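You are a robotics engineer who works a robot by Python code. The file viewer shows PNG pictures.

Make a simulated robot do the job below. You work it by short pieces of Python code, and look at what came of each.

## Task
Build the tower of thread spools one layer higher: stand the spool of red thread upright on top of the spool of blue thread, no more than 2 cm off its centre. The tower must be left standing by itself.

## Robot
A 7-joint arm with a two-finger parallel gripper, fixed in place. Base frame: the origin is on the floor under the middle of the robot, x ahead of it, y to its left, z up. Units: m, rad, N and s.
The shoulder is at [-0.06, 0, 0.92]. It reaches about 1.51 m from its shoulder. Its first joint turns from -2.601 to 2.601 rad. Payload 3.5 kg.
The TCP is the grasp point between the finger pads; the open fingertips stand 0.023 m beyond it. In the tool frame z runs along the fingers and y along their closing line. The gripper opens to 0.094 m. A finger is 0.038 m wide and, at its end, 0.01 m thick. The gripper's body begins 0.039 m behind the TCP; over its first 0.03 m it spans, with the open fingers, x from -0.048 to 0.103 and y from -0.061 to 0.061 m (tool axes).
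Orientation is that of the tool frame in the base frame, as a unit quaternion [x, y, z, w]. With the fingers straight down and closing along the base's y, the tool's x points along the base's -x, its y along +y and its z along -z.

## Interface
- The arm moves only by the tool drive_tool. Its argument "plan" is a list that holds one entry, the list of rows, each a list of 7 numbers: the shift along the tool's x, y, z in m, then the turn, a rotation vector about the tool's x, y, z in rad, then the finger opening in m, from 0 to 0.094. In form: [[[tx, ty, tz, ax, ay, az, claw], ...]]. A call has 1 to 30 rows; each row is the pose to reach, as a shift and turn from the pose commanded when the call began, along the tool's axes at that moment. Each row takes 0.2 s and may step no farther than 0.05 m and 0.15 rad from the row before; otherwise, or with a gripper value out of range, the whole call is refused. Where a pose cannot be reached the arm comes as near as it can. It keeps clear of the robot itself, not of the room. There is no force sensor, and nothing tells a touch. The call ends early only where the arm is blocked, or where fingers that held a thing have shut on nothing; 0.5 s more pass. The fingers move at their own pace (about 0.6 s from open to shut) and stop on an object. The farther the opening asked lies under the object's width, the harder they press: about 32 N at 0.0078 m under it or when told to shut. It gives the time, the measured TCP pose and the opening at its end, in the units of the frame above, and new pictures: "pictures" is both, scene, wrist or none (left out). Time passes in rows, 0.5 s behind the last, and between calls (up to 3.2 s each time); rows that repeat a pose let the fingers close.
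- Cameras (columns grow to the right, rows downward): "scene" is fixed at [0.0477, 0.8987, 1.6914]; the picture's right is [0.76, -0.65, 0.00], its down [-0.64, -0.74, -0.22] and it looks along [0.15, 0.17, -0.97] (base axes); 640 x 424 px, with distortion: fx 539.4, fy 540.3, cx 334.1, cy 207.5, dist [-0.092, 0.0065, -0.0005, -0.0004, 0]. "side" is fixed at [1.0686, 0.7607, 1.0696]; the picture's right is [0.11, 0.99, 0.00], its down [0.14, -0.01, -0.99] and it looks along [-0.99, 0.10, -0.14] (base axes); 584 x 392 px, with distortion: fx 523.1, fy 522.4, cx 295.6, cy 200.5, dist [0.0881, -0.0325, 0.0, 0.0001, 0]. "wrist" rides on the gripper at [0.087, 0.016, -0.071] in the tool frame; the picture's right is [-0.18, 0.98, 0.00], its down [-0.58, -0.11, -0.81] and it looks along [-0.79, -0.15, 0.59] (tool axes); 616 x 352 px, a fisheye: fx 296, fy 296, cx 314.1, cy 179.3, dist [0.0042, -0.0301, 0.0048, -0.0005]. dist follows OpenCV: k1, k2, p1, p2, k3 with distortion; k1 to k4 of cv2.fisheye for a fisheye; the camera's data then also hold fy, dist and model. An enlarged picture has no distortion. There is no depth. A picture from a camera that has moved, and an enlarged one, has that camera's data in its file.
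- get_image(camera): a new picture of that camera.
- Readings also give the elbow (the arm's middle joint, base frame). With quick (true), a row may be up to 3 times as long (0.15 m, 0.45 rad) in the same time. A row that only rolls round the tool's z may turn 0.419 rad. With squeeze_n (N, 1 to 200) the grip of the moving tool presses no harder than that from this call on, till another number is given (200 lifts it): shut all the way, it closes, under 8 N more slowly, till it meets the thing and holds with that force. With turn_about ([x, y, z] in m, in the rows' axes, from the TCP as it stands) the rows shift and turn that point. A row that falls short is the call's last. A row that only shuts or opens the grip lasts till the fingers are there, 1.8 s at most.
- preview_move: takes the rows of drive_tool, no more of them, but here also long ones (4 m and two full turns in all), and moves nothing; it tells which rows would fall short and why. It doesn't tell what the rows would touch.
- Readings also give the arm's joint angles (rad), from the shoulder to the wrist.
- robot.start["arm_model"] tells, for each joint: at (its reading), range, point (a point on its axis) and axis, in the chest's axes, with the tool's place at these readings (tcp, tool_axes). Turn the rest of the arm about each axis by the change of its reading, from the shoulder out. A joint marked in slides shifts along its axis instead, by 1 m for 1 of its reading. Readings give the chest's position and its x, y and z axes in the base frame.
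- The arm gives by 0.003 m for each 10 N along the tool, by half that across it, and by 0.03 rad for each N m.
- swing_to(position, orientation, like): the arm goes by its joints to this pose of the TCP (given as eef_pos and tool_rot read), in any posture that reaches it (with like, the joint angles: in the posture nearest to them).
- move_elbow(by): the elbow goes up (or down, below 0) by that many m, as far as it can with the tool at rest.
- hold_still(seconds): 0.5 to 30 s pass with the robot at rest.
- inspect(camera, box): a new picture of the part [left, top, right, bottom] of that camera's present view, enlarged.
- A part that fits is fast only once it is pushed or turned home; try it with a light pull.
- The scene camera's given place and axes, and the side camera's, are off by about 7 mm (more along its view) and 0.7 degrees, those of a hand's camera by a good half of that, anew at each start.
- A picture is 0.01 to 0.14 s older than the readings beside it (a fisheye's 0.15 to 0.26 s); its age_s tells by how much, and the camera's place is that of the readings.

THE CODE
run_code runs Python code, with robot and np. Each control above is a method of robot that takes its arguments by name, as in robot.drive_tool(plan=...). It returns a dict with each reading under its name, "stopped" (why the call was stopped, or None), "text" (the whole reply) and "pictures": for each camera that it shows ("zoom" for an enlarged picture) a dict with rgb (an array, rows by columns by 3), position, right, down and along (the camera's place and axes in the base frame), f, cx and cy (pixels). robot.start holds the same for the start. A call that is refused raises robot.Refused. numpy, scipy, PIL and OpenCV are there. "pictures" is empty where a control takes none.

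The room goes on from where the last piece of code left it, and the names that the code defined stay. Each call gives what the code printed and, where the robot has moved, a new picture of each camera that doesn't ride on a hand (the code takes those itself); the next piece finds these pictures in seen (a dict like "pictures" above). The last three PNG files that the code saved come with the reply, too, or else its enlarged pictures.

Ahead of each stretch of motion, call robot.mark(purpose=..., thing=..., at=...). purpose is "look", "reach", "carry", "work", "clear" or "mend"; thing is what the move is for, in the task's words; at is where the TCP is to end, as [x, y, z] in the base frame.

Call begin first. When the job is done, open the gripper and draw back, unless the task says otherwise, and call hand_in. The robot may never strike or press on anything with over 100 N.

Request:
begin()

```text
The code runs in /workdir/runs/start0.
time_s: 0.0
eef_pos: [0.4933, 0.6207, 1.0268]
tool_rot: [0.0, 1.0, -0.001, -0.001]
opening: 0.0942
joint angles: [-0.841, 1.895, 0.162, 0.175, 0.0, -1.895, 0.841]
elbow: [0.4307, 0.5469, 1.1666]
chest position: [-0.059, 0.0007, 0.9198]
chest axes: [[1.0, 0.0, 0.0004], [0.0, 1.0, -0.0012], [-0.0004, 0.0012, 1.0]]
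at 0 s; pictures: scene, side
```

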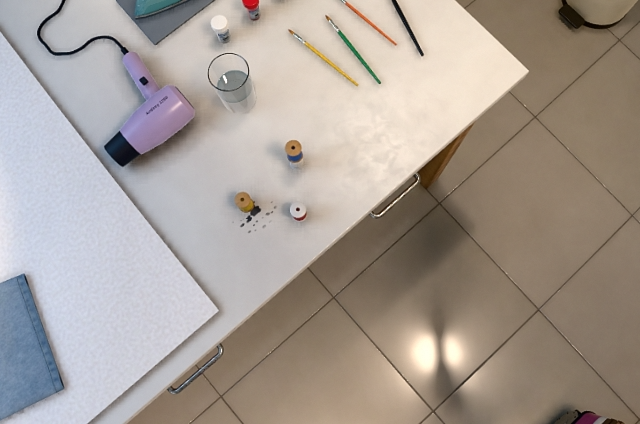

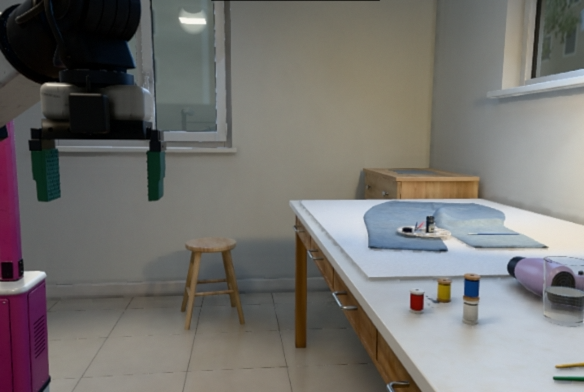

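```python
import cv2
from PIL import Image
print(robot.start.keys())
print(robot.start['arm_model'])
print({k:(v if k!='rgb' else v.shape) for k,v in robot.start['pictures']['scene'].items()})
a=robot.inspect(camera='scene',box=[220,125,330,235])
b=robot.inspect(camera='side',box=[395,255,495,335])
w=robot.get_image(camera='wrist')
for n,r in (('a',a),('b',b),('w',w)):
    for k,p in r['pictures'].items():
        print(n,k,{kk:(v if kk!='rgb' else v.shape) for kk,v in p.items()})
        Image.fromarray(p['rgb']).save(n+'.png')
```

```text
dict_keys(['stopped', 'text', 'time_s', 'eef_pos', 'tool_rot', 'opening', 'joint angles', 'elbow', 'chest position', 'chest axes', 'pictures', 'arm_model'])
{'at': [-0.84212, 1.89578, 0.16284, 0.17418, 0.0, -1.89578, 0.84212], 'range': [[-2.56563, 2.56563], [0.66323, 2.40855], [0.0, 0.40143], [0.0, 0.40143], [-2.86234, 2.86234], [-2.00713, 2.00713], [-3.00197, 3.00197]], 'point': [[0.0003, -0.001, -0.1291], [0.0003, -0.0011, 0.0009], [0.3682, 0.4106, 0.1874], [0.4907, 0.5478, 0.2495], [0.4907, 0.5478, 0.2495], [0.5538, 0.6184, 0.2815], [0.5538, 0.6185, 0.2165]], 'axis': [[-0.0004, 0.0012, -1.0], [0.746, -0.6659, -0.0011], [0.6312, 0.7066, 0.32], [0.6312, 0.7066, 0.32], [0.6312, 0.7066, 0.32], [0.746, -0.6659, -0.0012], [-0.0003, 0.0014, -1.0]], 'slides': [False, False, True, True, False, False, False], 'tcp': [0.5537, 0.6187, 0.1095], 'tool_axes': [[-1.0, 0.0, 0.0003], [0.0, 1.0, 0.0014], [-0.0003, 0.0014, -1.0]]}
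{'position': array([0.0477, 0.8987, 1.6914]), 'right': array([ 0.7561, -0.6545,  0.    ]), 'down': array([-0.6378, -0.7368, -0.2242]), 'along': array([ 0.1467,  0.1695, -0.9745]), 'f': 539.4, 'cx': 334.1, 'cy': 207.5, 'fy': 540.3, 'dist': array([-0.092 ,  0.0065, -0.0005, -0.0004,  0.    ]), 'model': 'radial', 'age_s': 0.036, 'rgb': (424, 640, 3)}
a zoom {'position': array([0.0477, 0.8987, 1.6914]), 'right': array([ 0.7561, -0.6545,  0.    ]), 'down': array([-0.6378, -0.7368, -0.2242]), 'along': array([ 0.1467,  0.1695, -0.9745]), 'f': 2063.0, 'cx': 547.2, 'cy': 316.7, 'age_s': 0.036, 'rgb': (422, 640, 3)}
b zoom {'position': array([1.0686, 0.7607, 1.0696]), 'right': array([0.1051, 0.9945, 0.    ]), 'down': array([ 0.1365, -0.0144, -0.9905]), 'along': array([-0.9851,  0.1041, -0.1372]), 'f': 2569.7, 'cx': -433.6, 'cy': -264.8, 'age_s': 0.054, 'rgb': (391, 584, 3)}
w wrist {'position': array([0.4073, 0.6381, 1.0976]), 'right': array([ 0.1834,  0.983 , -0.0021]), 'down': array([ 0.5828, -0.107 ,  0.8055]), 'along': array([ 0.7916, -0.149 , -0.5925]), 'f': 296.0, 'cx': 314.1, 'cy': 179.3, 'fy': 296.0, 'dist': array([ 0.0042, -0.0301,  0.0048, -0.0005]), 'model': 'fisheye', 'age_s': 0.237, 'rgb': (352, 616, 3)}
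at 0 s; pictures: a.png, b.png, w.png
```

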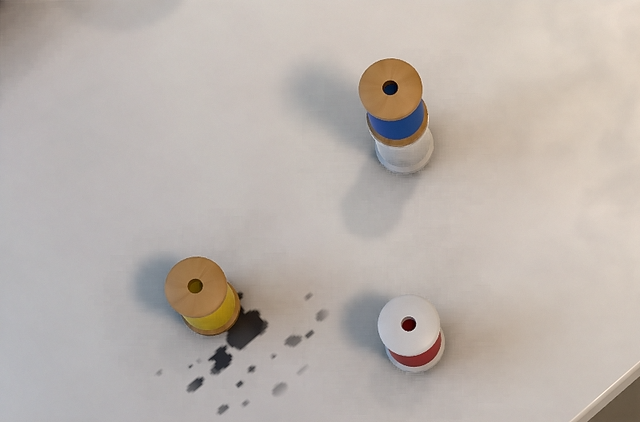

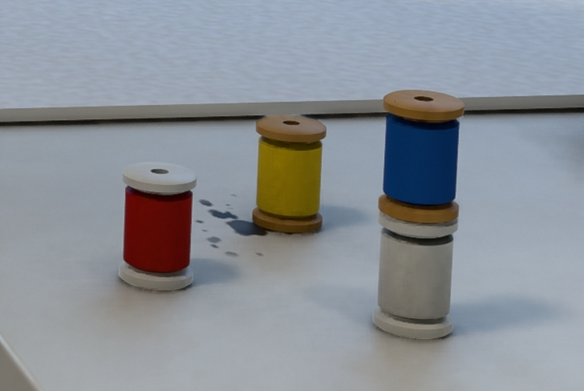

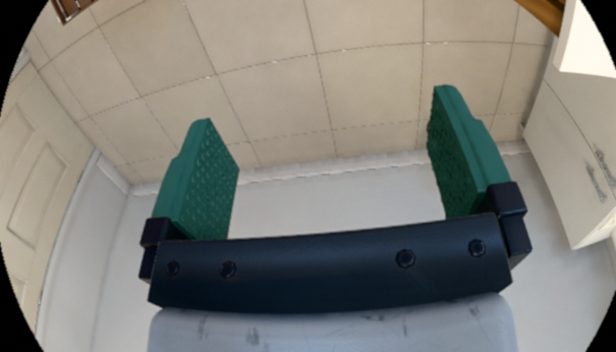

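```python
def ray(p,u,v):
    if 'dist' in p:
        K=np.array([[p['f'],0,p['cx']],[0,p.get('fy',p['f']),p['cy']],[0,0,1.]])
        pt=np.array([[[u,v]]],float)
        if p['model']=='fisheye': x,y=cv2.fisheye.undistortPoints(pt,K,np.array(p['dist']))[0,0]
        else: x,y=cv2.undistortPoints(pt,K,np.array(p['dist']))[0,0]
    else: x,y=(u-p['cx'])/p['f'],(v-p['cy'])/p['f']
    d=x*p['right']+y*p['down']+p['along']
    return np.array(p['position']),d/np.linalg.norm(d)
def proj(p,X):
    X=np.atleast_2d(X)-p['position']
    c=np.stack([X@p['right'],X@p['down'],X@p['along']],1)
    K=np.array([[p['f'],0,p['cx']],[0,p.get('fy',p['f']),p['cy']],[0,0,1.]])
    if 'dist' in p:
        if p['model']=='fisheye': return cv2.fisheye.projectPoints(c[None],np.zeros(3),np.zeros(3),K,np.array(p['dist']))[0].reshape(-1,2)
        return cv2.projectPoints(c,np.zeros(3),np.zeros(3),K,np.array(p['dist']))[0].reshape(-1,2)
    return c[:,:2]/c[:,2:]*p['f']+[p['cx'],p['cy']]
def tri(rs):
    A=0;B=0
    for o,d in rs:
        M=np.eye(3)-np.outer(d,d);A=A+M;B=B+M@o
    X=np.linalg.solve(A,B)
    return X,[np.linalg.norm(np.cross(X-o,d)) for o,d in rs]
def atz(r,z): return r[0]+r[1]*(z-r[0][2])/r[1][2]
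A=a['pictures']['zoom'];B=b['pictures']['zoom']
for n,pa,pb in (('red',(408.5,324),(159.5,171.5)),('yel',(195,286),(291,122.5)),('blue',(390.5,87.5),(424.5,99))):
    X,e=tri([ray(A,*pa),ray(B,*pb)]);print(n,X.round(4),np.round(e,4), (X-A['position'])@A['along'],(X-B['position'])@B['along'])
c=robot.inspect(camera='side',box=[400,280,435,320])
d=robot.inspect(camera='side',box=[450,268,495,330])
e=robot.inspect(camera='side',box=[10,70,190,220])
for n,r in (('c',c),('d',d),('e',e)):
    for k,p in r['pictures'].items():
        print(n,k,{kk:(v if kk!='rgb' else v.shape) for kk,v in p.items()})
        Image.fromarray(p['rgb']).save(n+'.png')
```

```text
red [0.1353 1.0946 0.7663] [0.0042 0.0042] 0.9476160901150801 0.9957443096896066
yel [0.0722 1.1729 0.7652] [0.0045 0.0045] 0.952696135510762 1.0662104164433541
blue [0.1945 1.1734 0.8102] [0.0048 0.0048] 0.9268326121639476 0.9395921522462507
c zoom {'position': array([1.0686, 0.7607, 1.0696]), 'right': array([0.1051, 0.9945, 0.    ]), 'down': array([ 0.1365, -0.0144, -0.9905]), 'along': array([-0.9851,  0.1041, -0.1372]), 'f': 5149.9, 'cx': -898.9, 'cy': -777.4, 'age_s': 0.054, 'rgb': (391, 584, 3)}
d zoom {'position': array([1.0686, 0.7607, 1.0696]), 'right': array([0.1051, 0.9945, 0.    ]), 'down': array([ 0.1365, -0.0144, -0.9905]), 'along': array([-0.9851,  0.1041, -0.1372]), 'f': 3333.5, 'cx': -821.2, 'cy': -425.2, 'age_s': 0.054, 'rgb': (391, 584, 3)}
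e zoom {'position': array([1.0686, 0.7607, 1.0696]), 'right': array([0.1051, 0.9945, 0.    ]), 'down': array([ 0.1365, -0.0144, -0.9905]), 'along': array([-0.9851,  0.1041, -0.1372]), 'f': 1373.7, 'cx': 775.6, 'cy': 340.2, 'age_s': 0.054, 'rgb': (391, 584, 3)}
at 0 s; pictures: c.png, d.png, e.png
```

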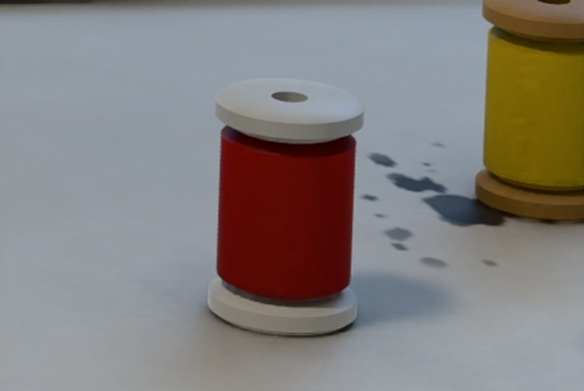

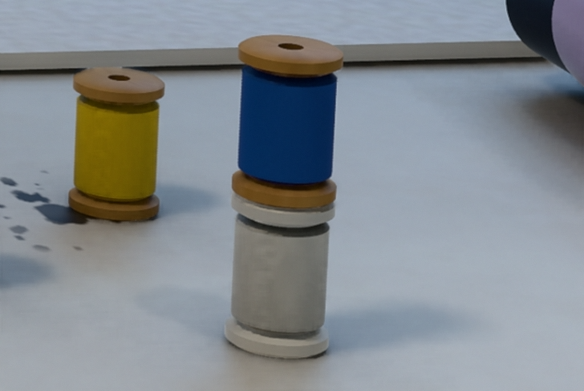

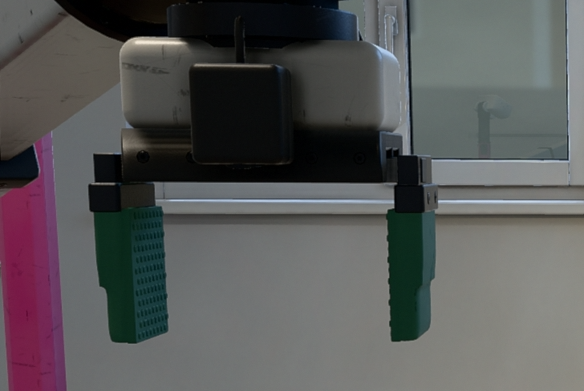

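```python
from scipy.spatial.transform import Rotation as R, Slerp
Rdown=R.from_quat([0,1,0,0])
def Ryaw(deg): return R.from_euler('z',deg,degrees=True)*Rdown
cmd={'p':np.array(robot.start['eef_pos'],float),'R':R.from_quat(robot.start['tool_rot']),'g':0.094}
def rows_for(poses):
    out=[]
    for p,Rm,g in poses:
        t=cmd['R'].inv().apply(np.array(p)-cmd['p']); rv=(cmd['R'].inv()*Rm).as_rotvec()
        out.append([float(x) for x in (*t,*rv,g)])
    return out
def path(ctrl,Rend,gend,n):
    P=[cmd['p']]+[np.array(c,float) for c in ctrl]
    def bez(t):
        Q=list(P)
        while len(Q)>1: Q=[(1-t)*Q[i]+t*Q[i+1] for i in range(len(Q)-1)]
        return Q[0]
    ts=np.linspace(0,1,400);pts=np.array([bez(t) for t in ts])
    L=np.r_[0,np.cumsum(np.linalg.norm(np.diff(pts,axis=0),axis=1))]
    sl=Slerp([0,1],R.concatenate([cmd['R'],Rend]))
    out=[]
    for i in range(1,n+1):
        s=0.5-0.5*np.cos(np.pi*i/n)
        t=np.interp(s*L[-1],L,ts) if L[-1]>1e-6 else s
        out.append((bez(t),sl(min(1,s)),cmd['g']+(gend-cmd['g'])*s))
    return out
def drive(poses,**kw):
    r=robot.drive_tool(plan=[rows_for(poses)],**kw)
    cmd['p'],cmd['R'],cmd['g']=np.array(poses[-1][0]),poses[-1][1],poses[-1][2]
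    print(r['text']);print('stopped',r['stopped'],'cmd',cmd['p'].round(4),cmd['R'].as_quat().round(4))
    return r
def save(r,n,scale=1):
    p=list(r['pictures'].values())[0]
    im=Image.fromarray(p['rgb'])
    if scale!=1: im=im.resize((im.width*scale,im.height*scale),Image.BICUBIC)
    im.save(n+'.png');return p
Rg=Ryaw(50)
pre=[0.135,1.095,0.825]
ps=path([[0.16,1.06,1.0],pre],Rg,0.062,23)
rw=np.array(rows_for(ps));print(np.linalg.norm(np.diff(rw[:,:3],axis=0),axis=1).max())
print(robot.preview_move(plan=[rw.tolist()])['text'])
S=robot.start['pictures']['scene']
print('glass rim',tri([ray(S,229,72),ray(robot.start['pictures']['side'],566,261)]))
```

```text
0.04494185613344221
every row is in reach
glass rim (array([0.19383307, 1.34521185, 0.83372975]), [np.float64(0.006075967278306561), np.float64(0.006075967278306982)])
at 0 s; pictures: scene, side
```

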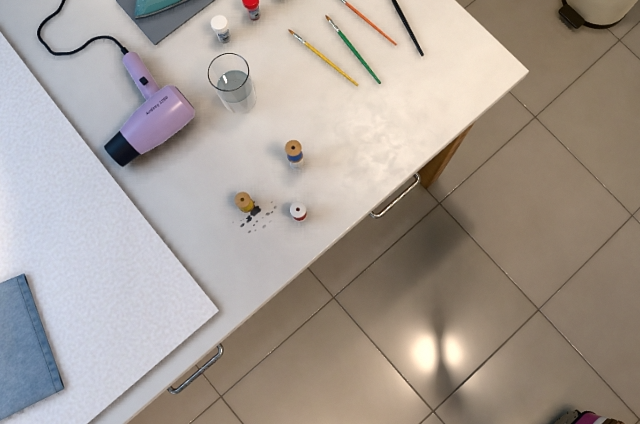

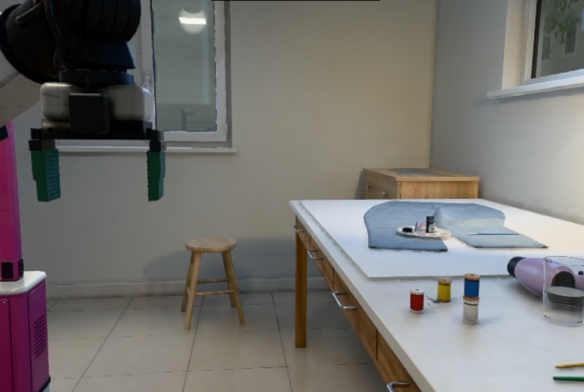

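```python
sr=robot.inspect(camera='scene',box=[280,195,318,230])['pictures']['zoom']
sb=robot.inspect(camera='scene',box=[275,133,313,173])['pictures']['zoom']
W0=w['pictures']['wrist']
robot.mark(purpose='reach',thing='spool of red thread',at=pre)
r1=drive(ps)
W1=save(robot.get_image(camera='wrist'),'w1',2)
Z1=save(robot.inspect(camera='side',box=[365,215,505,330]),'z1',2)
WZ1=save(robot.inspect(camera='wrist',box=[220,30,420,260]),'wz1',2)
print({k:v for k,v in WZ1.items() if k!='rgb'})
```

```text
time_s: 5.8
eef_pos: [0.1374, 1.0959, 0.8271]
tool_rot: [-0.42, 0.907, -0.002, 0.0]
opening: 0.0628
joint angles: [-1.393, 1.646, 0.283, 0.291, -0.003, -1.644, 0.525]
elbow: [0.1203, 0.9944, 0.9938]
joints allow a turn about the tool's z of: [2.443, -3.491]
chest position: [-0.0614, 0.0021, 0.9204]
chest axes: [[1.0, 0.0, 0.0006], [0.0, 1.0, -0.002], [-0.0006, 0.002, 1.0]]
stopped None cmd [0.135 1.095 0.825] [-0.4226  0.9063  0.     -0.    ]
{'position': array([0.0687, 1.0406, 0.8975]), 'right': array([-0.6314,  0.7754, -0.0048]), 'down': array([0.4549, 0.3754, 0.8076]), 'along': array([ 0.6281,  0.5077, -0.5896]), 'f': 703.7, 'cx': 290.1, 'cy': 409.7, 'age_s': 0.218}
at 6 s; pictures: scene, side, w1.png, z1.png, wz1.png
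```

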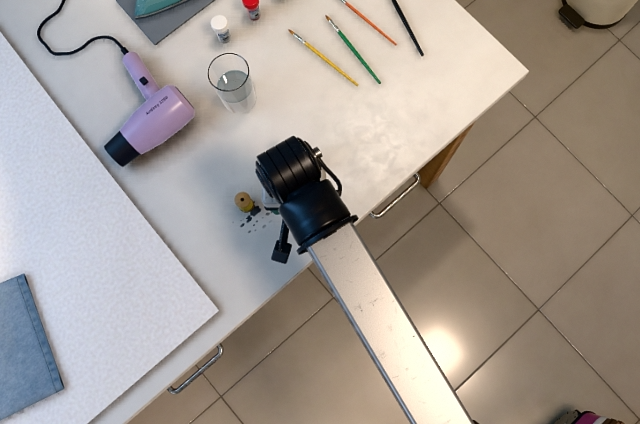

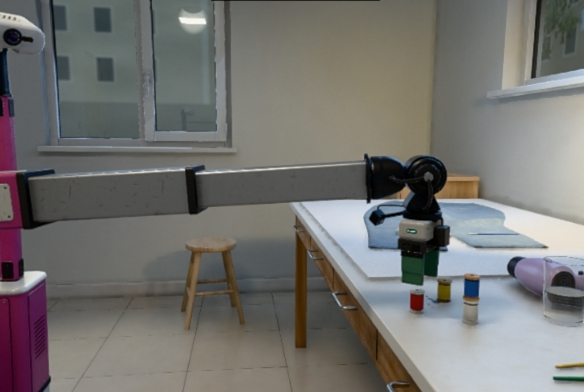

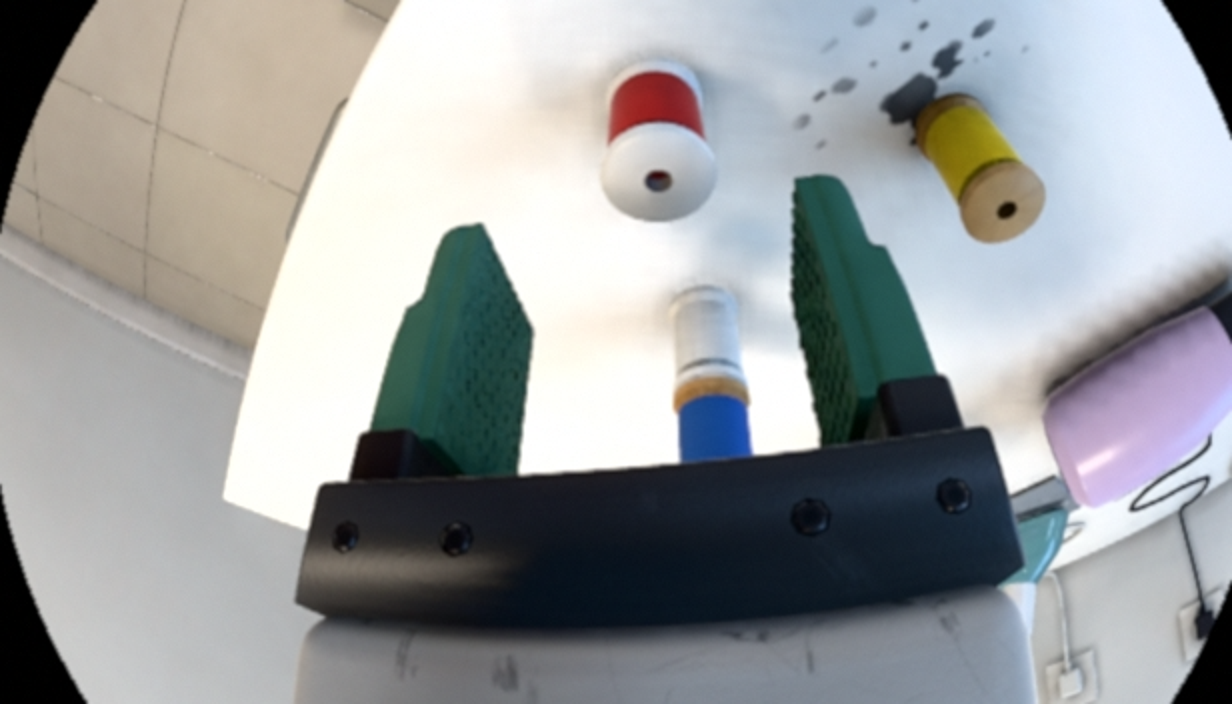

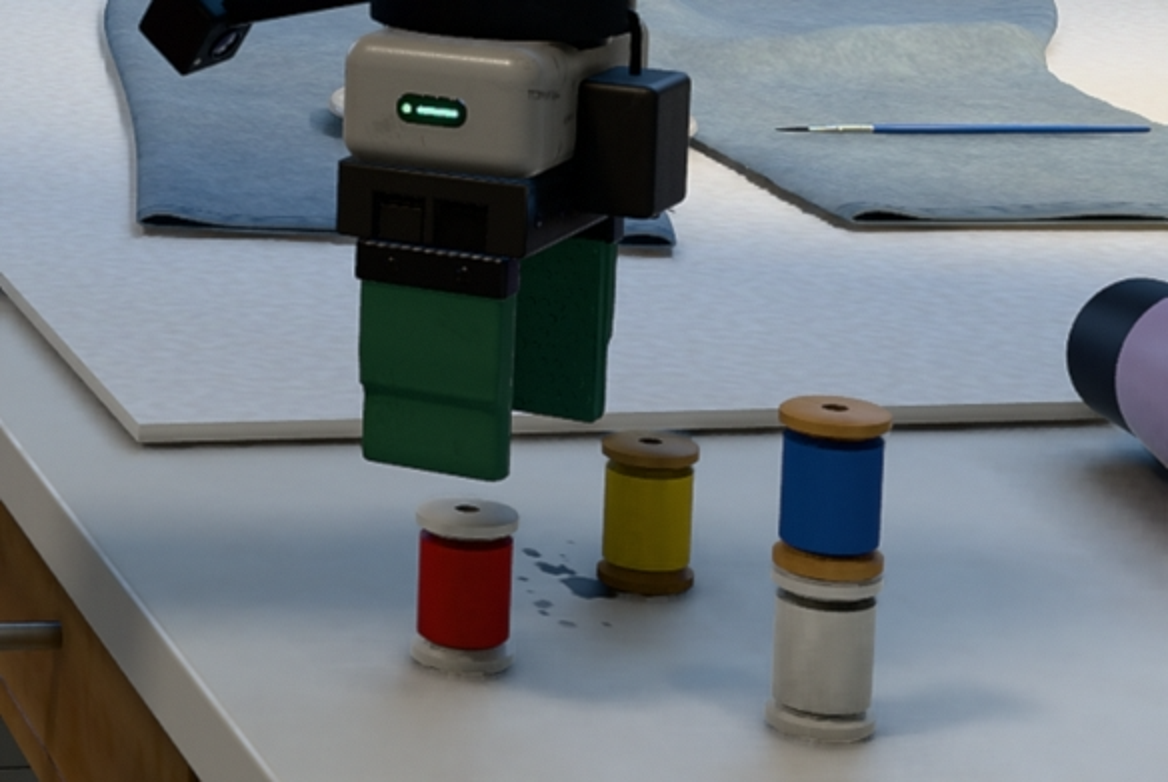

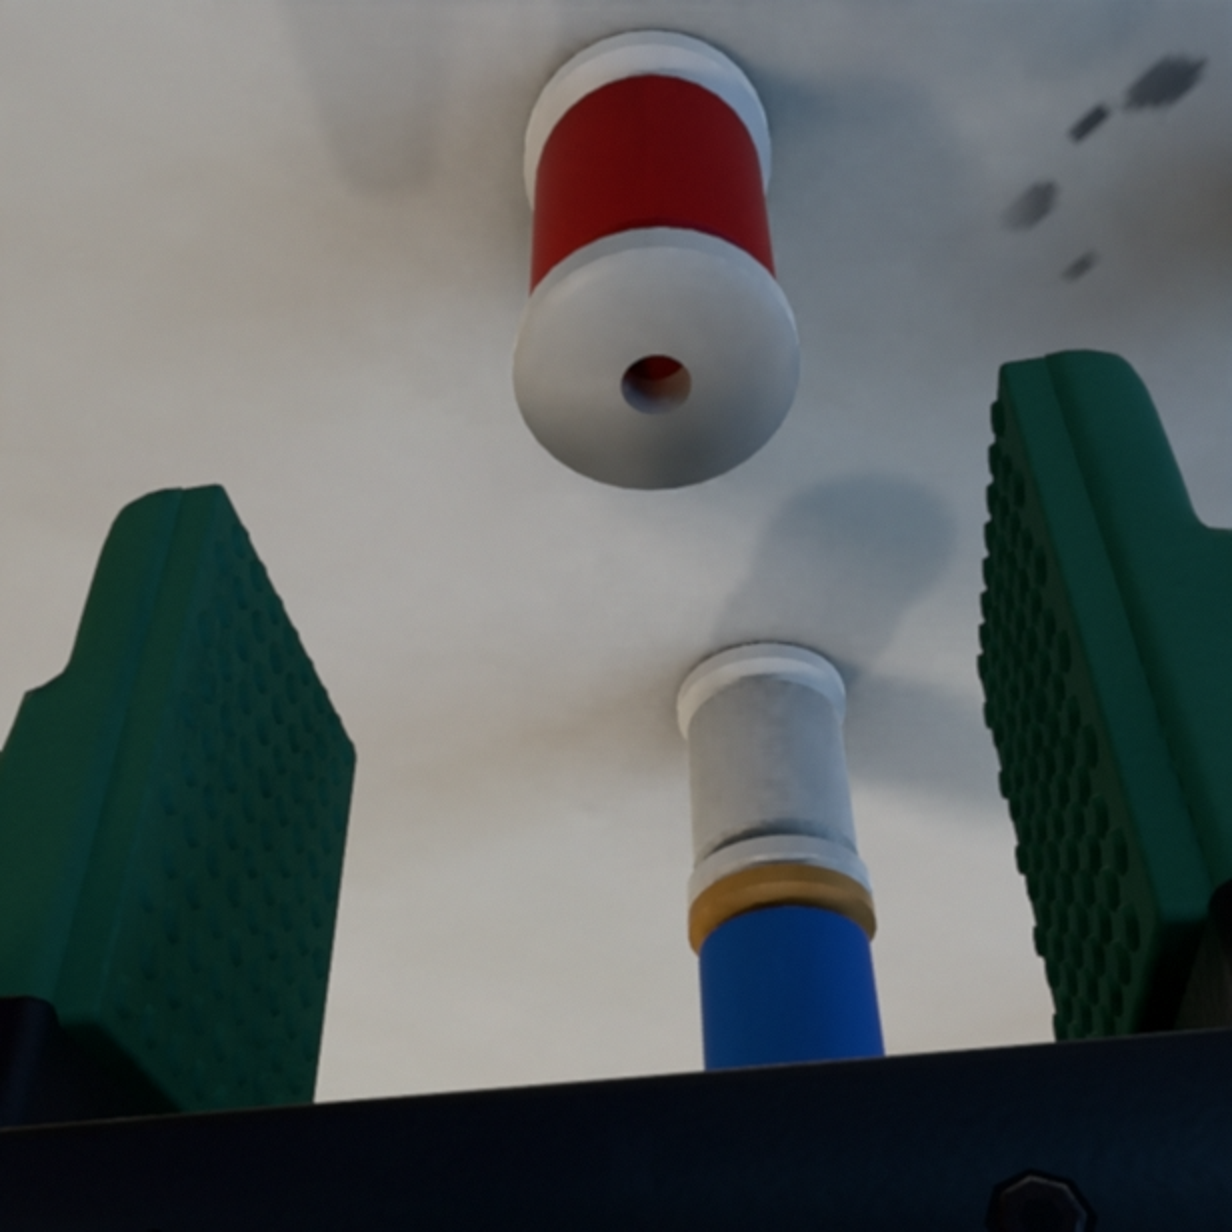

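```python
def T(r): return np.array(r['eef_pos']),R.from_quat(r['tool_rot'])
p1,R1=T(r1);p0,R0=T(robot.start)
for sx in (1,-1):
  for sy in (1,-1):
    q=p1+R1.apply([sx*0.019,sy*0.0314,0.023]); q2=p1+R1.apply([sx*0.019,sy*0.0414,0.023])
    q0=p0+R0.apply([sx*0.019,sy*0.047,0.023])
    print(sx,sy,'wrist inner',(proj(WZ1,q)*2+.5).round(0),'side inner',(proj(Z1,q)*2+.5).round(0),'outer',(proj(Z1,q2)*2+.5).round(0),'start side',proj(e['pictures']['zoom'],q0).round(0))
h=lambda u,v:((u-.5)/2,(v-.5)/2)
print(tri([ray(WZ1,*h(656.5,384)),ray(B,159.5,171.5)]))
print(tri([ray(WZ1,*h(656.5,384)),ray(A,408.5,324)]))
Z1b=save(robot.inspect(camera='side',box=[392,245,450,318]),'z1b',2)
WZ1b=save(robot.inspect(camera='wrist',box=[380,0,540,140]),'wz1b',2)
WZ1c=save(robot.inspect(camera='wrist',box=[140,70,520,330]),'wz1c',2)
```

```text
1 1 wrist inner [[941. 321.]] side inner [[470. 342.]] outer [[483. 335.]] start side [[412. 306.]]
1 -1 wrist inner [[162. 442.]] side inner [[384. 391.]] outer [[370. 399.]] start side [[182. 308.]]
-1 1 wrist inner [[933. 657.]] side inner [[600. 362.]] outer [[612. 355.]] start side [[397. 317.]]
-1 -1 wrist inner [[315. 733.]] side inner [[519. 413.]] outer [[505. 422.]] start side [[151. 319.]]
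(array([0.13463138, 1.09780824, 0.7691904 ]), [np.float64(0.0080549913758808), np.float64(0.008054991375880815)])
(array([0.13348076, 1.09835014, 0.78022004]), [np.float64(0.003082296383022773), np.float64(0.003082296383022871)])
at 6 s; pictures: z1b.png, wz1b.png, wz1c.png
```

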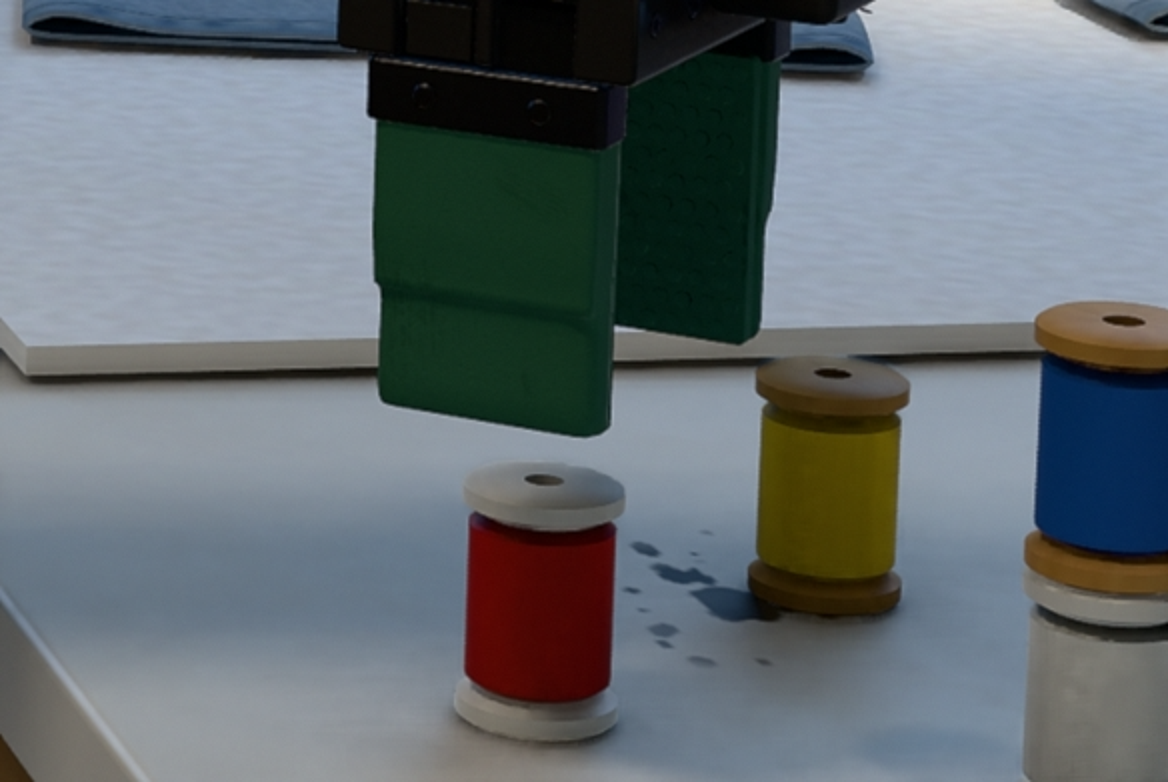

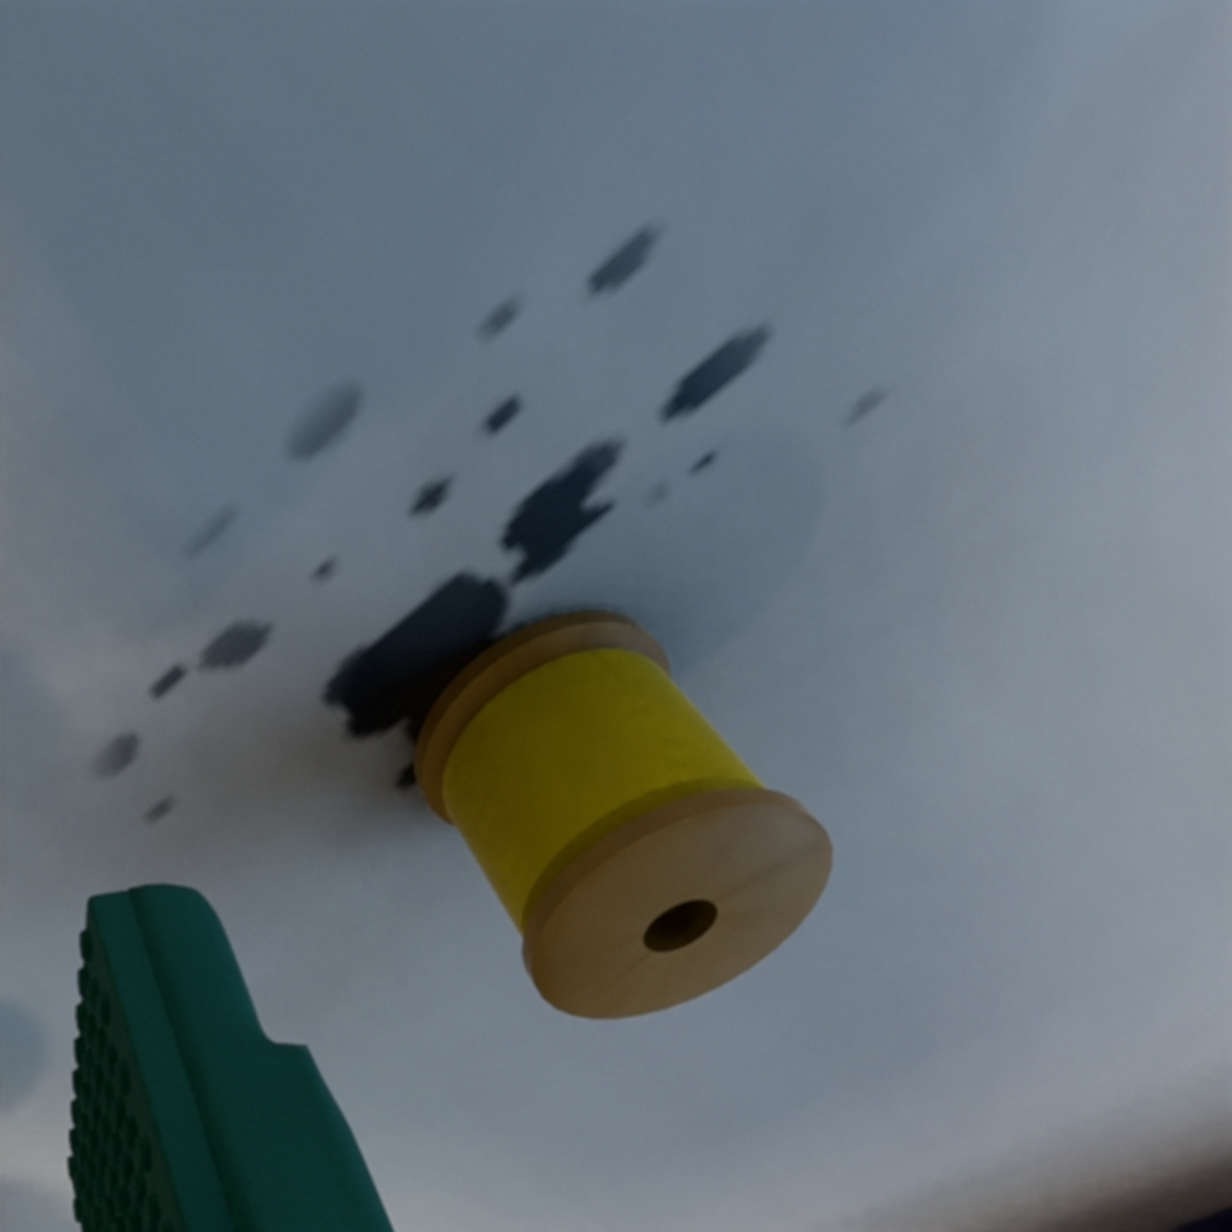

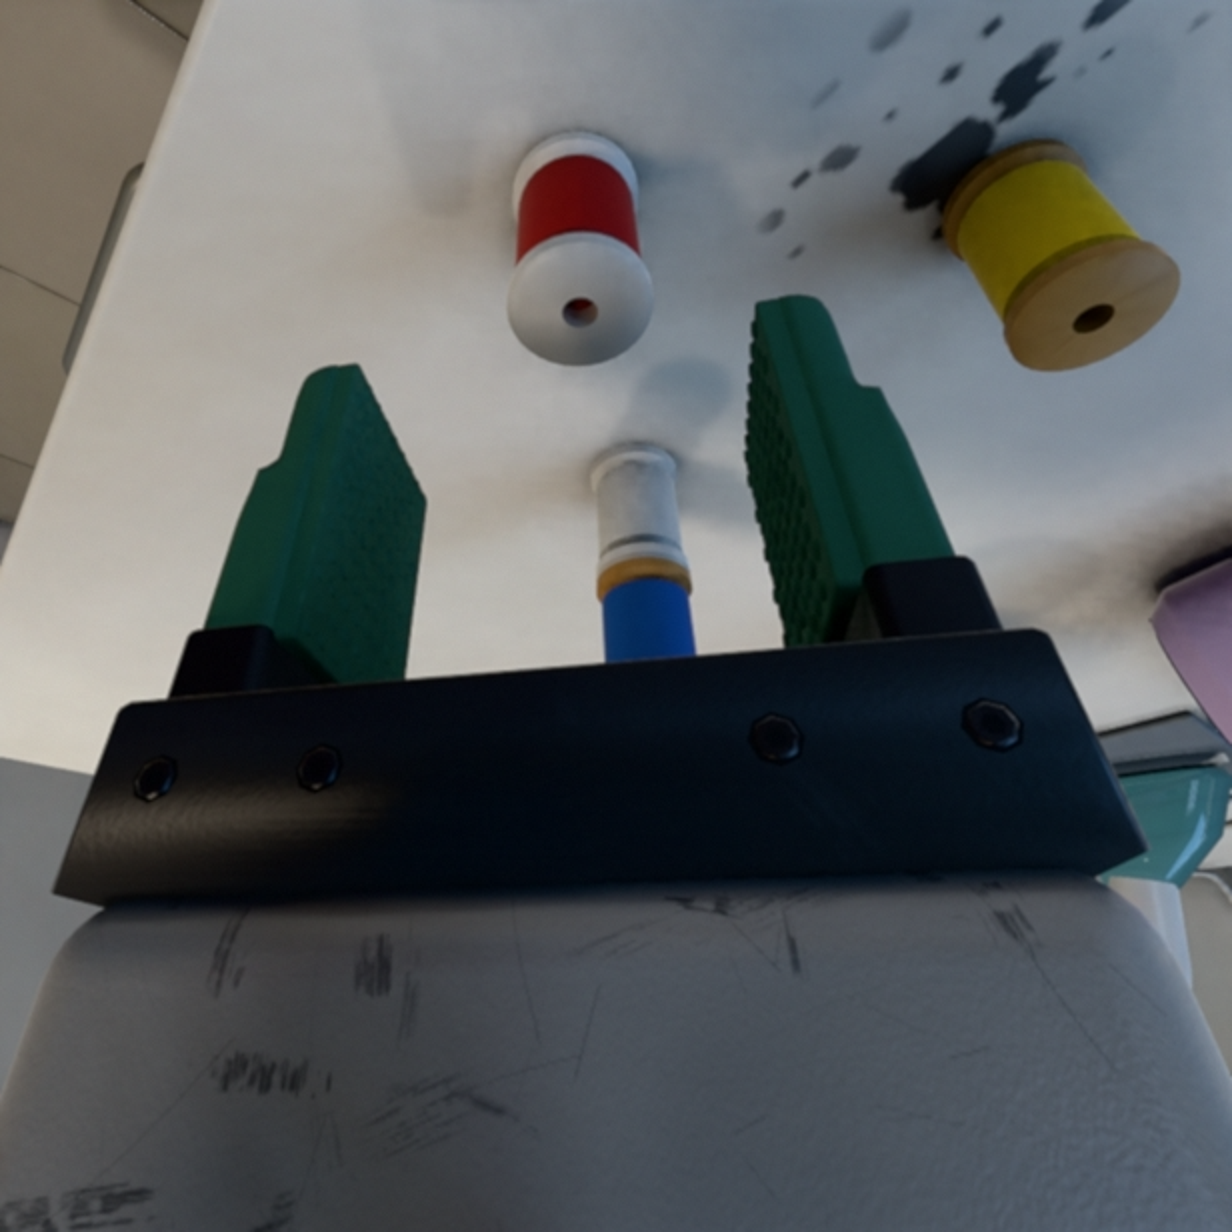

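```python
from scipy.optimize import least_squares
E=e['pictures']['zoom']
poses={'0':T(robot.start),'1':T(r1)}
opens={'0':0.0942,'1':0.0625}
obs=[] # (cam, pic, posekey, point, uv, sigma_px)
def add(cam,pic,pk,pt,uv,s,two=True): obs.append((cam,pic,pk,pt,h(*uv) if two else uv,s))
for n,uv in dict(s1=(321,315),s2=(308.5,296.5),s3=(309.5,333),s4=(293,341),s5=(280,389),s6=(222.5,409),s7=(195.5,384),s8=(252,369),s9=(240,384),s10=(159,372),red=(408.5,324),yel=(195,286),blue=(390.5,87.5)).items(): add('scene',A,None,n,uv,0.7,False)
for n,uv in dict(s1=(118,755),s2=(160,809),s3=(168,681),s4=(235,645),s5=(326,421),s6=(623,261),s7=(716,372),s8=(432,496),s9=(503,414),s10=(866,405),yel=(680.5,926)).items(): add('wrist',WZ1b,'1',n,uv,1.2)
for n,uv in dict(s1=(701,661),s2=(764,662),s3=(665,644),s4=(663,630),s7=(646,549),s8=(632,590),s10=(706,532),red=(544,480),yel=(833,373),blue=(1123.5,320.5)).items(): add('side',Z1b,None,n,uv,0.7)
add('wrist',WZ1,'1','red',(656.5,384),0.7)
F=lambda pk,sx,sy,outer=0:('F',pk,sx,sy,outer)
add('wrist',WZ1,'1',F('1',1,1),(1001,363),2);add('wrist',WZ1,'1',F('1',1,-1),(221,484),2);add('wrist',WZ1,'1',F('1',-1,-1),(356,752),2)
add('wrist',W0,'0',F('0',1,1),(434,86.5),1.5,False);add('wrist',W0,'0',F('0',1,-1),(210,118),1.5,False);add('wrist',W0,'0',F('0',-1,-1),(240,170),1.5,False)
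for f,uv in ((F('1',1,-1,1),(377,404)),(F('1',-1,-1,1),(594,439)),(F('1',-1,-1),(611,430)),(F('1',-1,1),(742,346)),(F('1',-1,1,1),(760,337))): add('side',Z1b,None,f,uv,1.5)
for f,uv in ((F('0',-1,-1),(136,343)),(F('0',1,-1),(167,332)),(F('0',-1,1),(391,341)),(F('0',1,1,1),(431,331))): add('side',E,None,f,uv,2.5,False)
for n,sy,uv in (('k1',-1,(155,778)),('k2',-1,(319,767)),('k2',1,(777,737)),('k1',1,(993,724))): add('wrist',WZ1c,'1',('K','1',n,sy),uv,1.0)
par=dict(scene=np.zeros(6),side=np.zeros(6),wrist=np.zeros(6),zt=np.array([0.735]),red=np.array([.135,1.095,.78]),yel=np.array([.072,1.17,.78]),blue=np.array([.195,1.17,.825]),fing=np.array([0.019,0.0005,0.023,0.0095]),K=np.array([0.026,-0.047,0.028,0.05]))
for i in range(1,11): par['s%d'%i]=np.array([0.09,1.13])
def corr(cam,pic,pk,P):
    q=dict(pic);x=P[cam]
    if cam=='wrist': Rt=poses[pk][1];dp=Rt.apply(x[:3]);dR=R.from_rotvec(Rt.apply(x[3:]))
    else: M=np.stack([pic['right'],pic['down'],pic['along']],1);dp=M@x[:3];dR=R.from_rotvec(x[3:])
    q['position']=pic['position']+dp
    for k in ('right','down','along'): q[k]=dR.apply(pic[k])
    return q
def point(pt,P):
    if isinstance(pt,str): return P[pt] if len(P[pt])==3 else np.r_[P[pt],P['zt']]
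    p,Rt=poses[pt[1]]
    if pt[0]=='F':
        f=P['fing'];return p+Rt.apply([pt[2]*f[0],pt[3]*(opens[pt[1]]/2+f[1]+pt[4]*f[3]),f[2]])
    k=P['K'];return p+Rt.apply([k[0],pt[3]*(k[2] if pt[2]=='k2' else k[3]),k[1]])
extra=[]
def solve():
    keys=list(par);sz=np.cumsum([0]+[len(par[k]) for k in keys])
    un=lambda x:{k:x[sz[i]:sz[i+1]] for i,k in enumerate(keys)}
    def res(x):
        P=un(x);r=[]
        for cam,pic,pk,pt,uv,s in obs: r+=list((proj(corr(cam,pic,pk,P),point(pt,P))[0]-uv)/s)
        for c_ in ('scene','side'): r+=list(P[c_]/[.006,.006,.01,.01,.01,.01])
        r+=list(P['wrist']/[.004,.004,.004,.006,.006,.006])
        r+=list((P['fing']-[0.0188,0.0005,0.023,0.009])/[.0004,.0005,.0005,.001])
        for f in extra: r+=list(f(P))
        return np.array(r)
    s=least_squares(res,np.concatenate([par[k] for k in keys]),x_scale=0.001)
    sd=un(np.sqrt(np.diag(np.linalg.inv(s.jac.T@s.jac))));P=un(s.x)
    for k in keys:
        par[k]=P[k]
        if k[0]!='s' or k in('scene','side'): print(k,P[k].round(4),'+-',sd[k].round(4))
    print('rms',np.sqrt(np.mean(s.fun**2)),'max',np.abs(s.fun).max())
    return s
s=solve();print(s.fun.round(1))
print(tri([ray(corr('wrist',WZ1,'1',par),*h(794,1062)),(par['blue'],np.array([0,0,1.]))]))
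```

```text
scene [ 0.0006  0.0003  0.0013 -0.0005  0.0063 -0.0057] +- [0.0042 0.0042 0.004  0.0042 0.0045 0.0037]
side [-0.0008 -0.0043  0.0059  0.0057  0.0107 -0.0034] +- [0.0024 0.0022 0.0021 0.0025 0.0031 0.0028]
wrist [ 0.0048 -0.0038 -0.0003  0.0007  0.0013  0.0023] +- [0.0007 0.0005 0.0008 0.0026 0.0042 0.0034]
zt [0.7399] +- [0.0006]
red [0.1308 1.0936 0.7823] +- [0.0003 0.0002 0.0006]
yel [0.0695 1.1709 0.7823] +- [0.0005 0.0004 0.0006]
blue [0.19   1.1709 0.8252] +- [0.0005 0.0004 0.0007]
fing [0.0189 0.0009 0.023  0.009 ] +- [0.0002 0.0002 0.0005 0.0006]
K [ 0.0277 -0.0479  0.0214  0.0389] +- [0.0015 0.0008 0.0006 0.001 ]
rms 0.4759589047467062 max 2.061855500096575
[ 0.4  0.2 -0.1 -0.5  0.   0.8  0.1 -0.5 -0.7  0.1  0.5  0.  -0.3  0.4
 -0.6 -0.3 -0.2 -0.1  0.4  0.2  0.2 -0.3  0.1 -0.4  0.1  0.3  0.1 -0.6
 -0.1 -0.1 -0.1  0.2  0.1 -0.3 -0.5  0.   0.3  0.1 -0.   0.6 -0.3  0.
 -0.2 -0.1  0.2 -0.1  0.1 -0.2  0.6  0.1 -0.3 -0.3  0.4  0.1 -0.1 -0.1
 -0.4 -0.2 -0.3  0.1  0.4  0.1  0.  -0.1 -0.1 -0.   0.2 -0.1  0.  -0.2
  0.3  0.5  0.8 -0.2  1.3  1.1 -0.7 -0.8 -2.1 -0.3 -1.3 -0.2  0.4  0.5
 -0.9  1.1 -0.  -0.   0.   0.  -0.3 -0.6  0.3  0.1  0.6 -0.3  0.1  0.2
 -1.2 -0.5  0.  -0.4 -0.  -0.1  0.   0.4  0.   0.1  0.1  0.   0.1 -0.
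  0.6 -0.6 -0.1 -0.7  0.6  0.6  1.1 -0.3  1.2 -1.  -0.1  0.1  0.2  0.4
  0.1  0.8  0.1 -0. ]
(array([0.18995807, 1.17088979, 0.80799258]), [np.float64(1.3874062274117017e-05), np.float64(1.3874062274225672e-05)])
at 6 s; pictures: none, as the robot has not moved
```

```python
goal=np.r_[par['red'][:2],0.771]
tgt=cmd['p']+goal-np.array(r1['eef_pos'])
robot.mark(purpose='reach',thing='spool of red thread',at=goal.tolist())
r2=drive(path([tgt+[0,0,0.035],tgt],Rg,0.05,7))
Z2=save(robot.inspect(camera='side',box=[385,255,490,330]),'z2',2)
WZ2=save(robot.inspect(camera='wrist',box=[220,60,440,260]),'wz2',2)
poses['2']=T(r2);opens['2']=r2['opening']
print(proj(corr('wrist',WZ2,'2',par),par['red'])*2+.5)
```

```text
time_s: 7.7
eef_pos: [0.1299, 1.0922, 0.7706]
tool_rot: [-0.425, 0.905, 0.0, 0.0]
opening: 0.0492
joint angles: [-1.398, 1.593, 0.279, 0.288, 0.0, -1.592, 0.524]
elbow: [0.1125, 0.9931, 0.9424]
joints allow a turn about the tool's z of: [2.443, -3.491]
chest position: [-0.0614, 0.0022, 0.9204]
chest axes: [[1.0, 0.0, 0.0006], [0.0, 1.0, -0.002], [-0.0006, 0.002, 1.0]]
stopped None cmd [0.1284 1.0927 0.7689] [-0.4226  0.9063  0.     -0.    ]
[[574.71421084 841.12348986]]
at 8 s; pictures: scene, side, z2.png, wz2.png
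```

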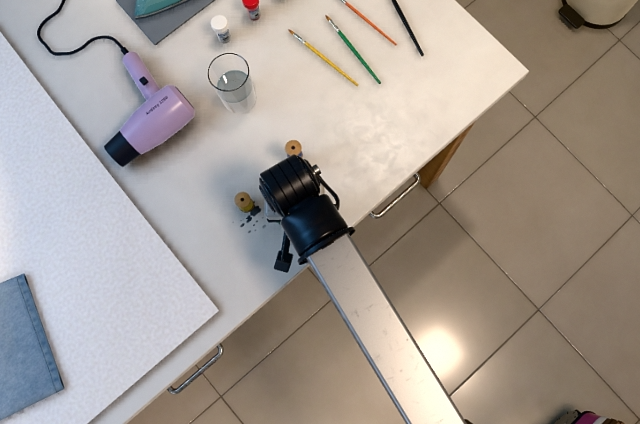

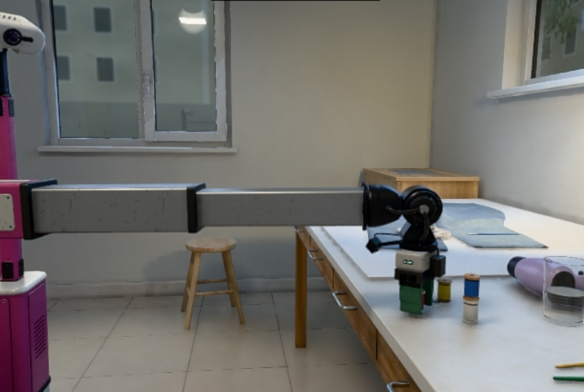

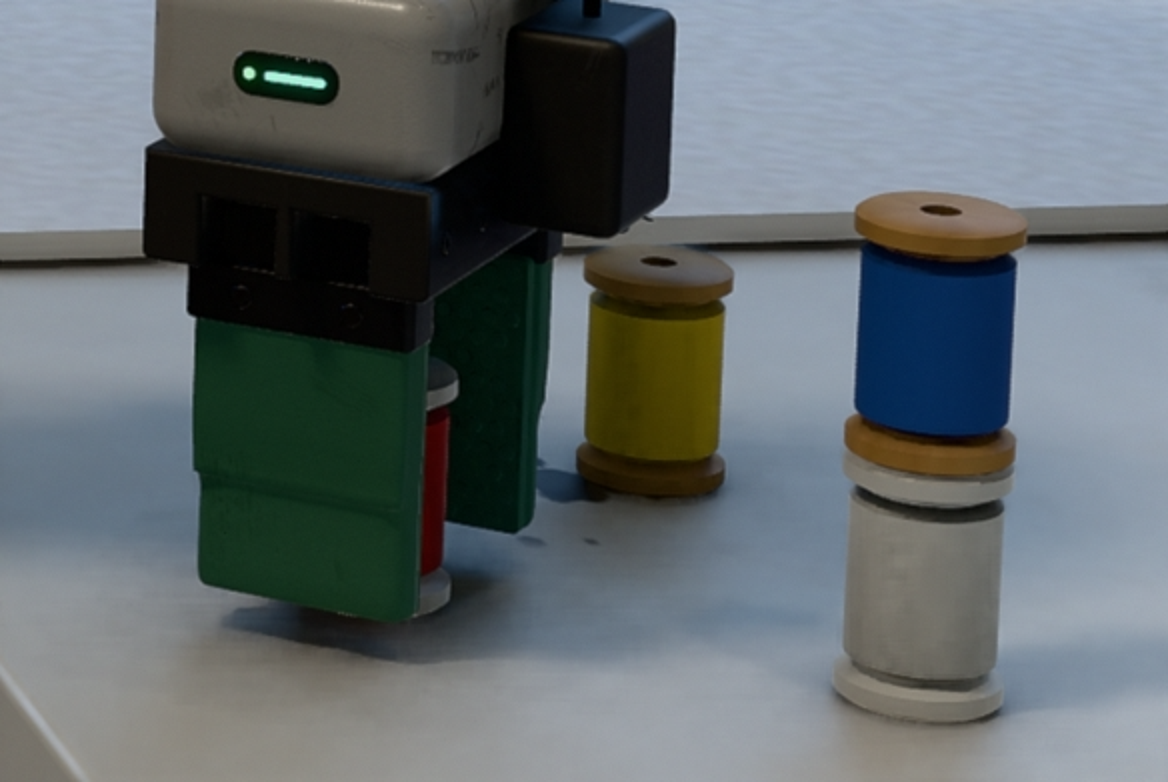

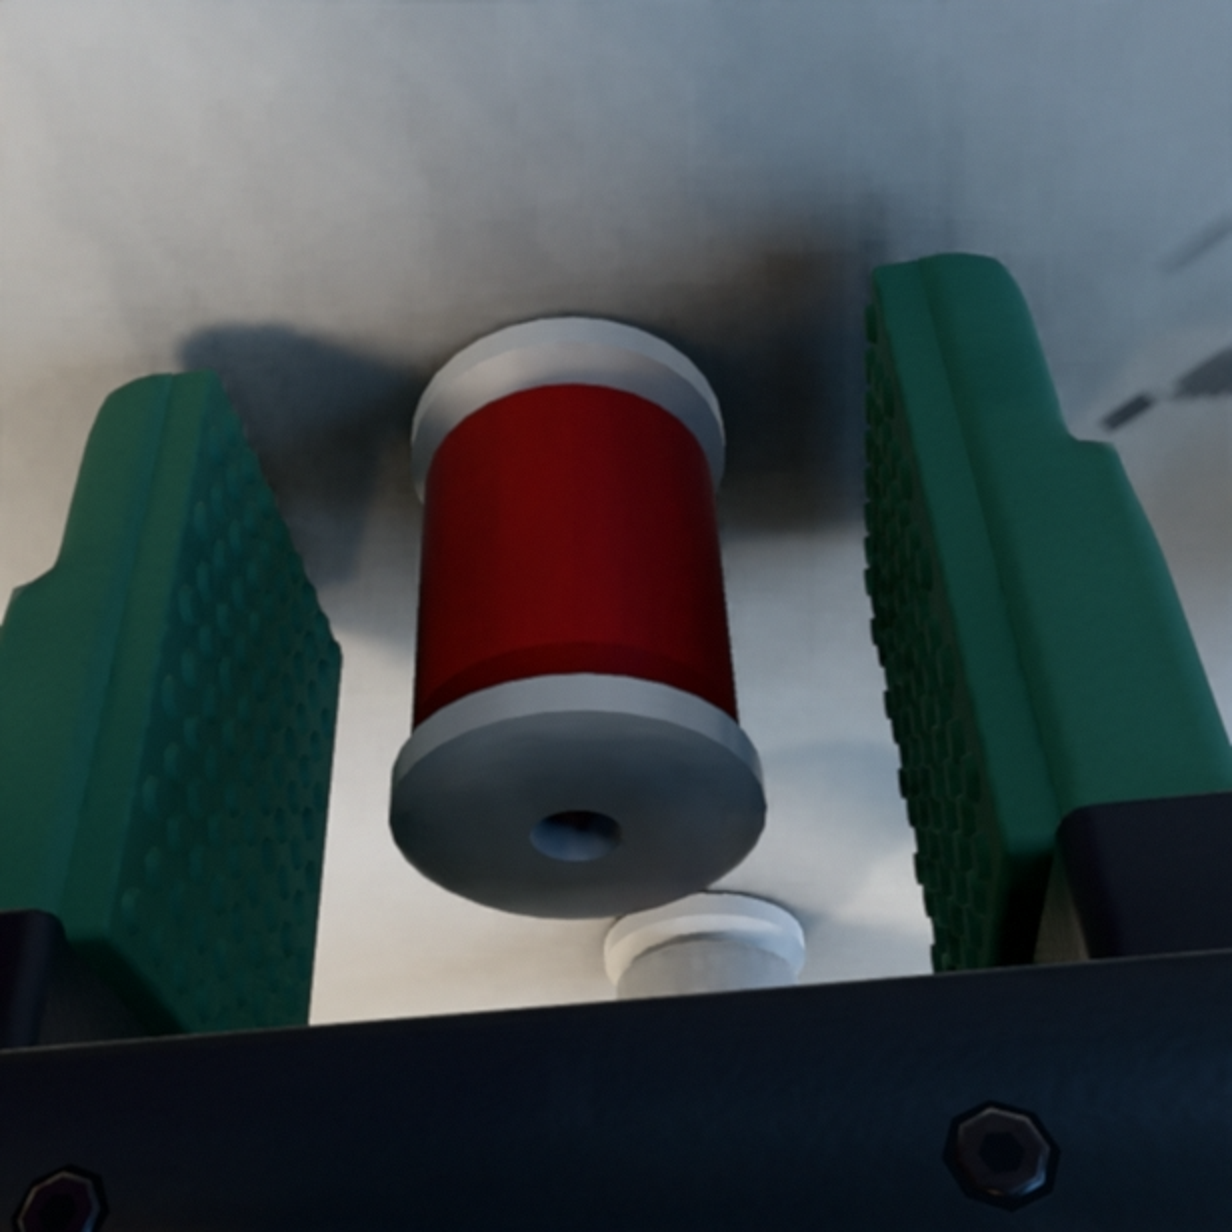

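```python
add('wrist',WZ2,'2','red',(575.5,836),1.5);add('wrist',WZ2,'2','s3',(1128,412),1.5)
add('wrist',WZ2,'2',F('2',1,1),(873,267),2);add('wrist',WZ2,'2',F('2',1,-1),(213,368),2);add('wrist',WZ2,'2',F('2',-1,-1),(343,650),2)
for f,uv in ((F('2',1,-1,1),(197,583)),(F('2',-1,-1,1),(401,625)),(F('2',-1,-1),(418,614)),(F('2',-1,1),(517,535)),(F('2',-1,1,1),(534,525))): add('side',Z2,None,f,uv,1.5)
s=solve()
robot.mark(purpose='reach',thing='spool of red thread',at=goal.tolist())
r3=drive([(cmd['p'],cmd['R'],0.0)],squeeze_n=14)
Z3=save(robot.inspect(camera='side',box=[385,255,490,330]),'z3',2)
WZ3=save(robot.inspect(camera='wrist',box=[220,60,440,260]),'wz3',2)
poses['3']=T(r3);opens['3']=r3['opening']
```

```text
scene [ 0.0026 -0.001  -0.0023 -0.0009  0.0086 -0.0047] +- [0.0042 0.0041 0.0034 0.0042 0.0044 0.0036]
side [ 0.0003 -0.0006  0.0045  0.002   0.0164 -0.003 ] +- [0.0022 0.0019 0.0018 0.002  0.0026 0.0026]
wrist [ 0.0052 -0.0046 -0.0016 -0.001   0.0046 -0.0003] +- [0.0006 0.0005 0.0007 0.0021 0.0036 0.0031]
zt [0.7404] +- [0.0005]
red [0.1308 1.0931 0.7829] +- [0.0002 0.0002 0.0005]
yel [0.069  1.1705 0.7828] +- [0.0004 0.0004 0.0006]
blue [0.19   1.1707 0.8251] +- [0.0005 0.0004 0.0006]
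fing [0.0188 0.0013 0.023  0.0084] +- [0.0001 0.0002 0.0005 0.0005]
K [ 0.0306 -0.0499  0.0205  0.0374] +- [0.0013 0.0007 0.0005 0.0008]
rms 0.6931749466360781 max 2.558234143079659
time_s: 9.3
eef_pos: [0.1298, 1.0922, 0.7705]
tool_rot: [-0.424, 0.906, -0.004, 0.0]
opening: 0.0273
joint angles: [-1.4, 1.593, 0.279, 0.288, -0.003, -1.595, 0.524]
elbow: [0.1142, 0.994, 0.9435]
joints allow a turn about the tool's z of: [2.443, -3.491]
chest position: [-0.0615, 0.0022, 0.9204]
chest axes: [[1.0, 0.0, 0.0006], [0.0, 1.0, -0.002], [-0.0006, 0.002, 1.0]]
stopped None cmd [0.1284 1.0927 0.7689] [-0.4226  0.9063  0.     -0.    ]
at 9 s; pictures: scene, side, z3.png, wz3.png
```

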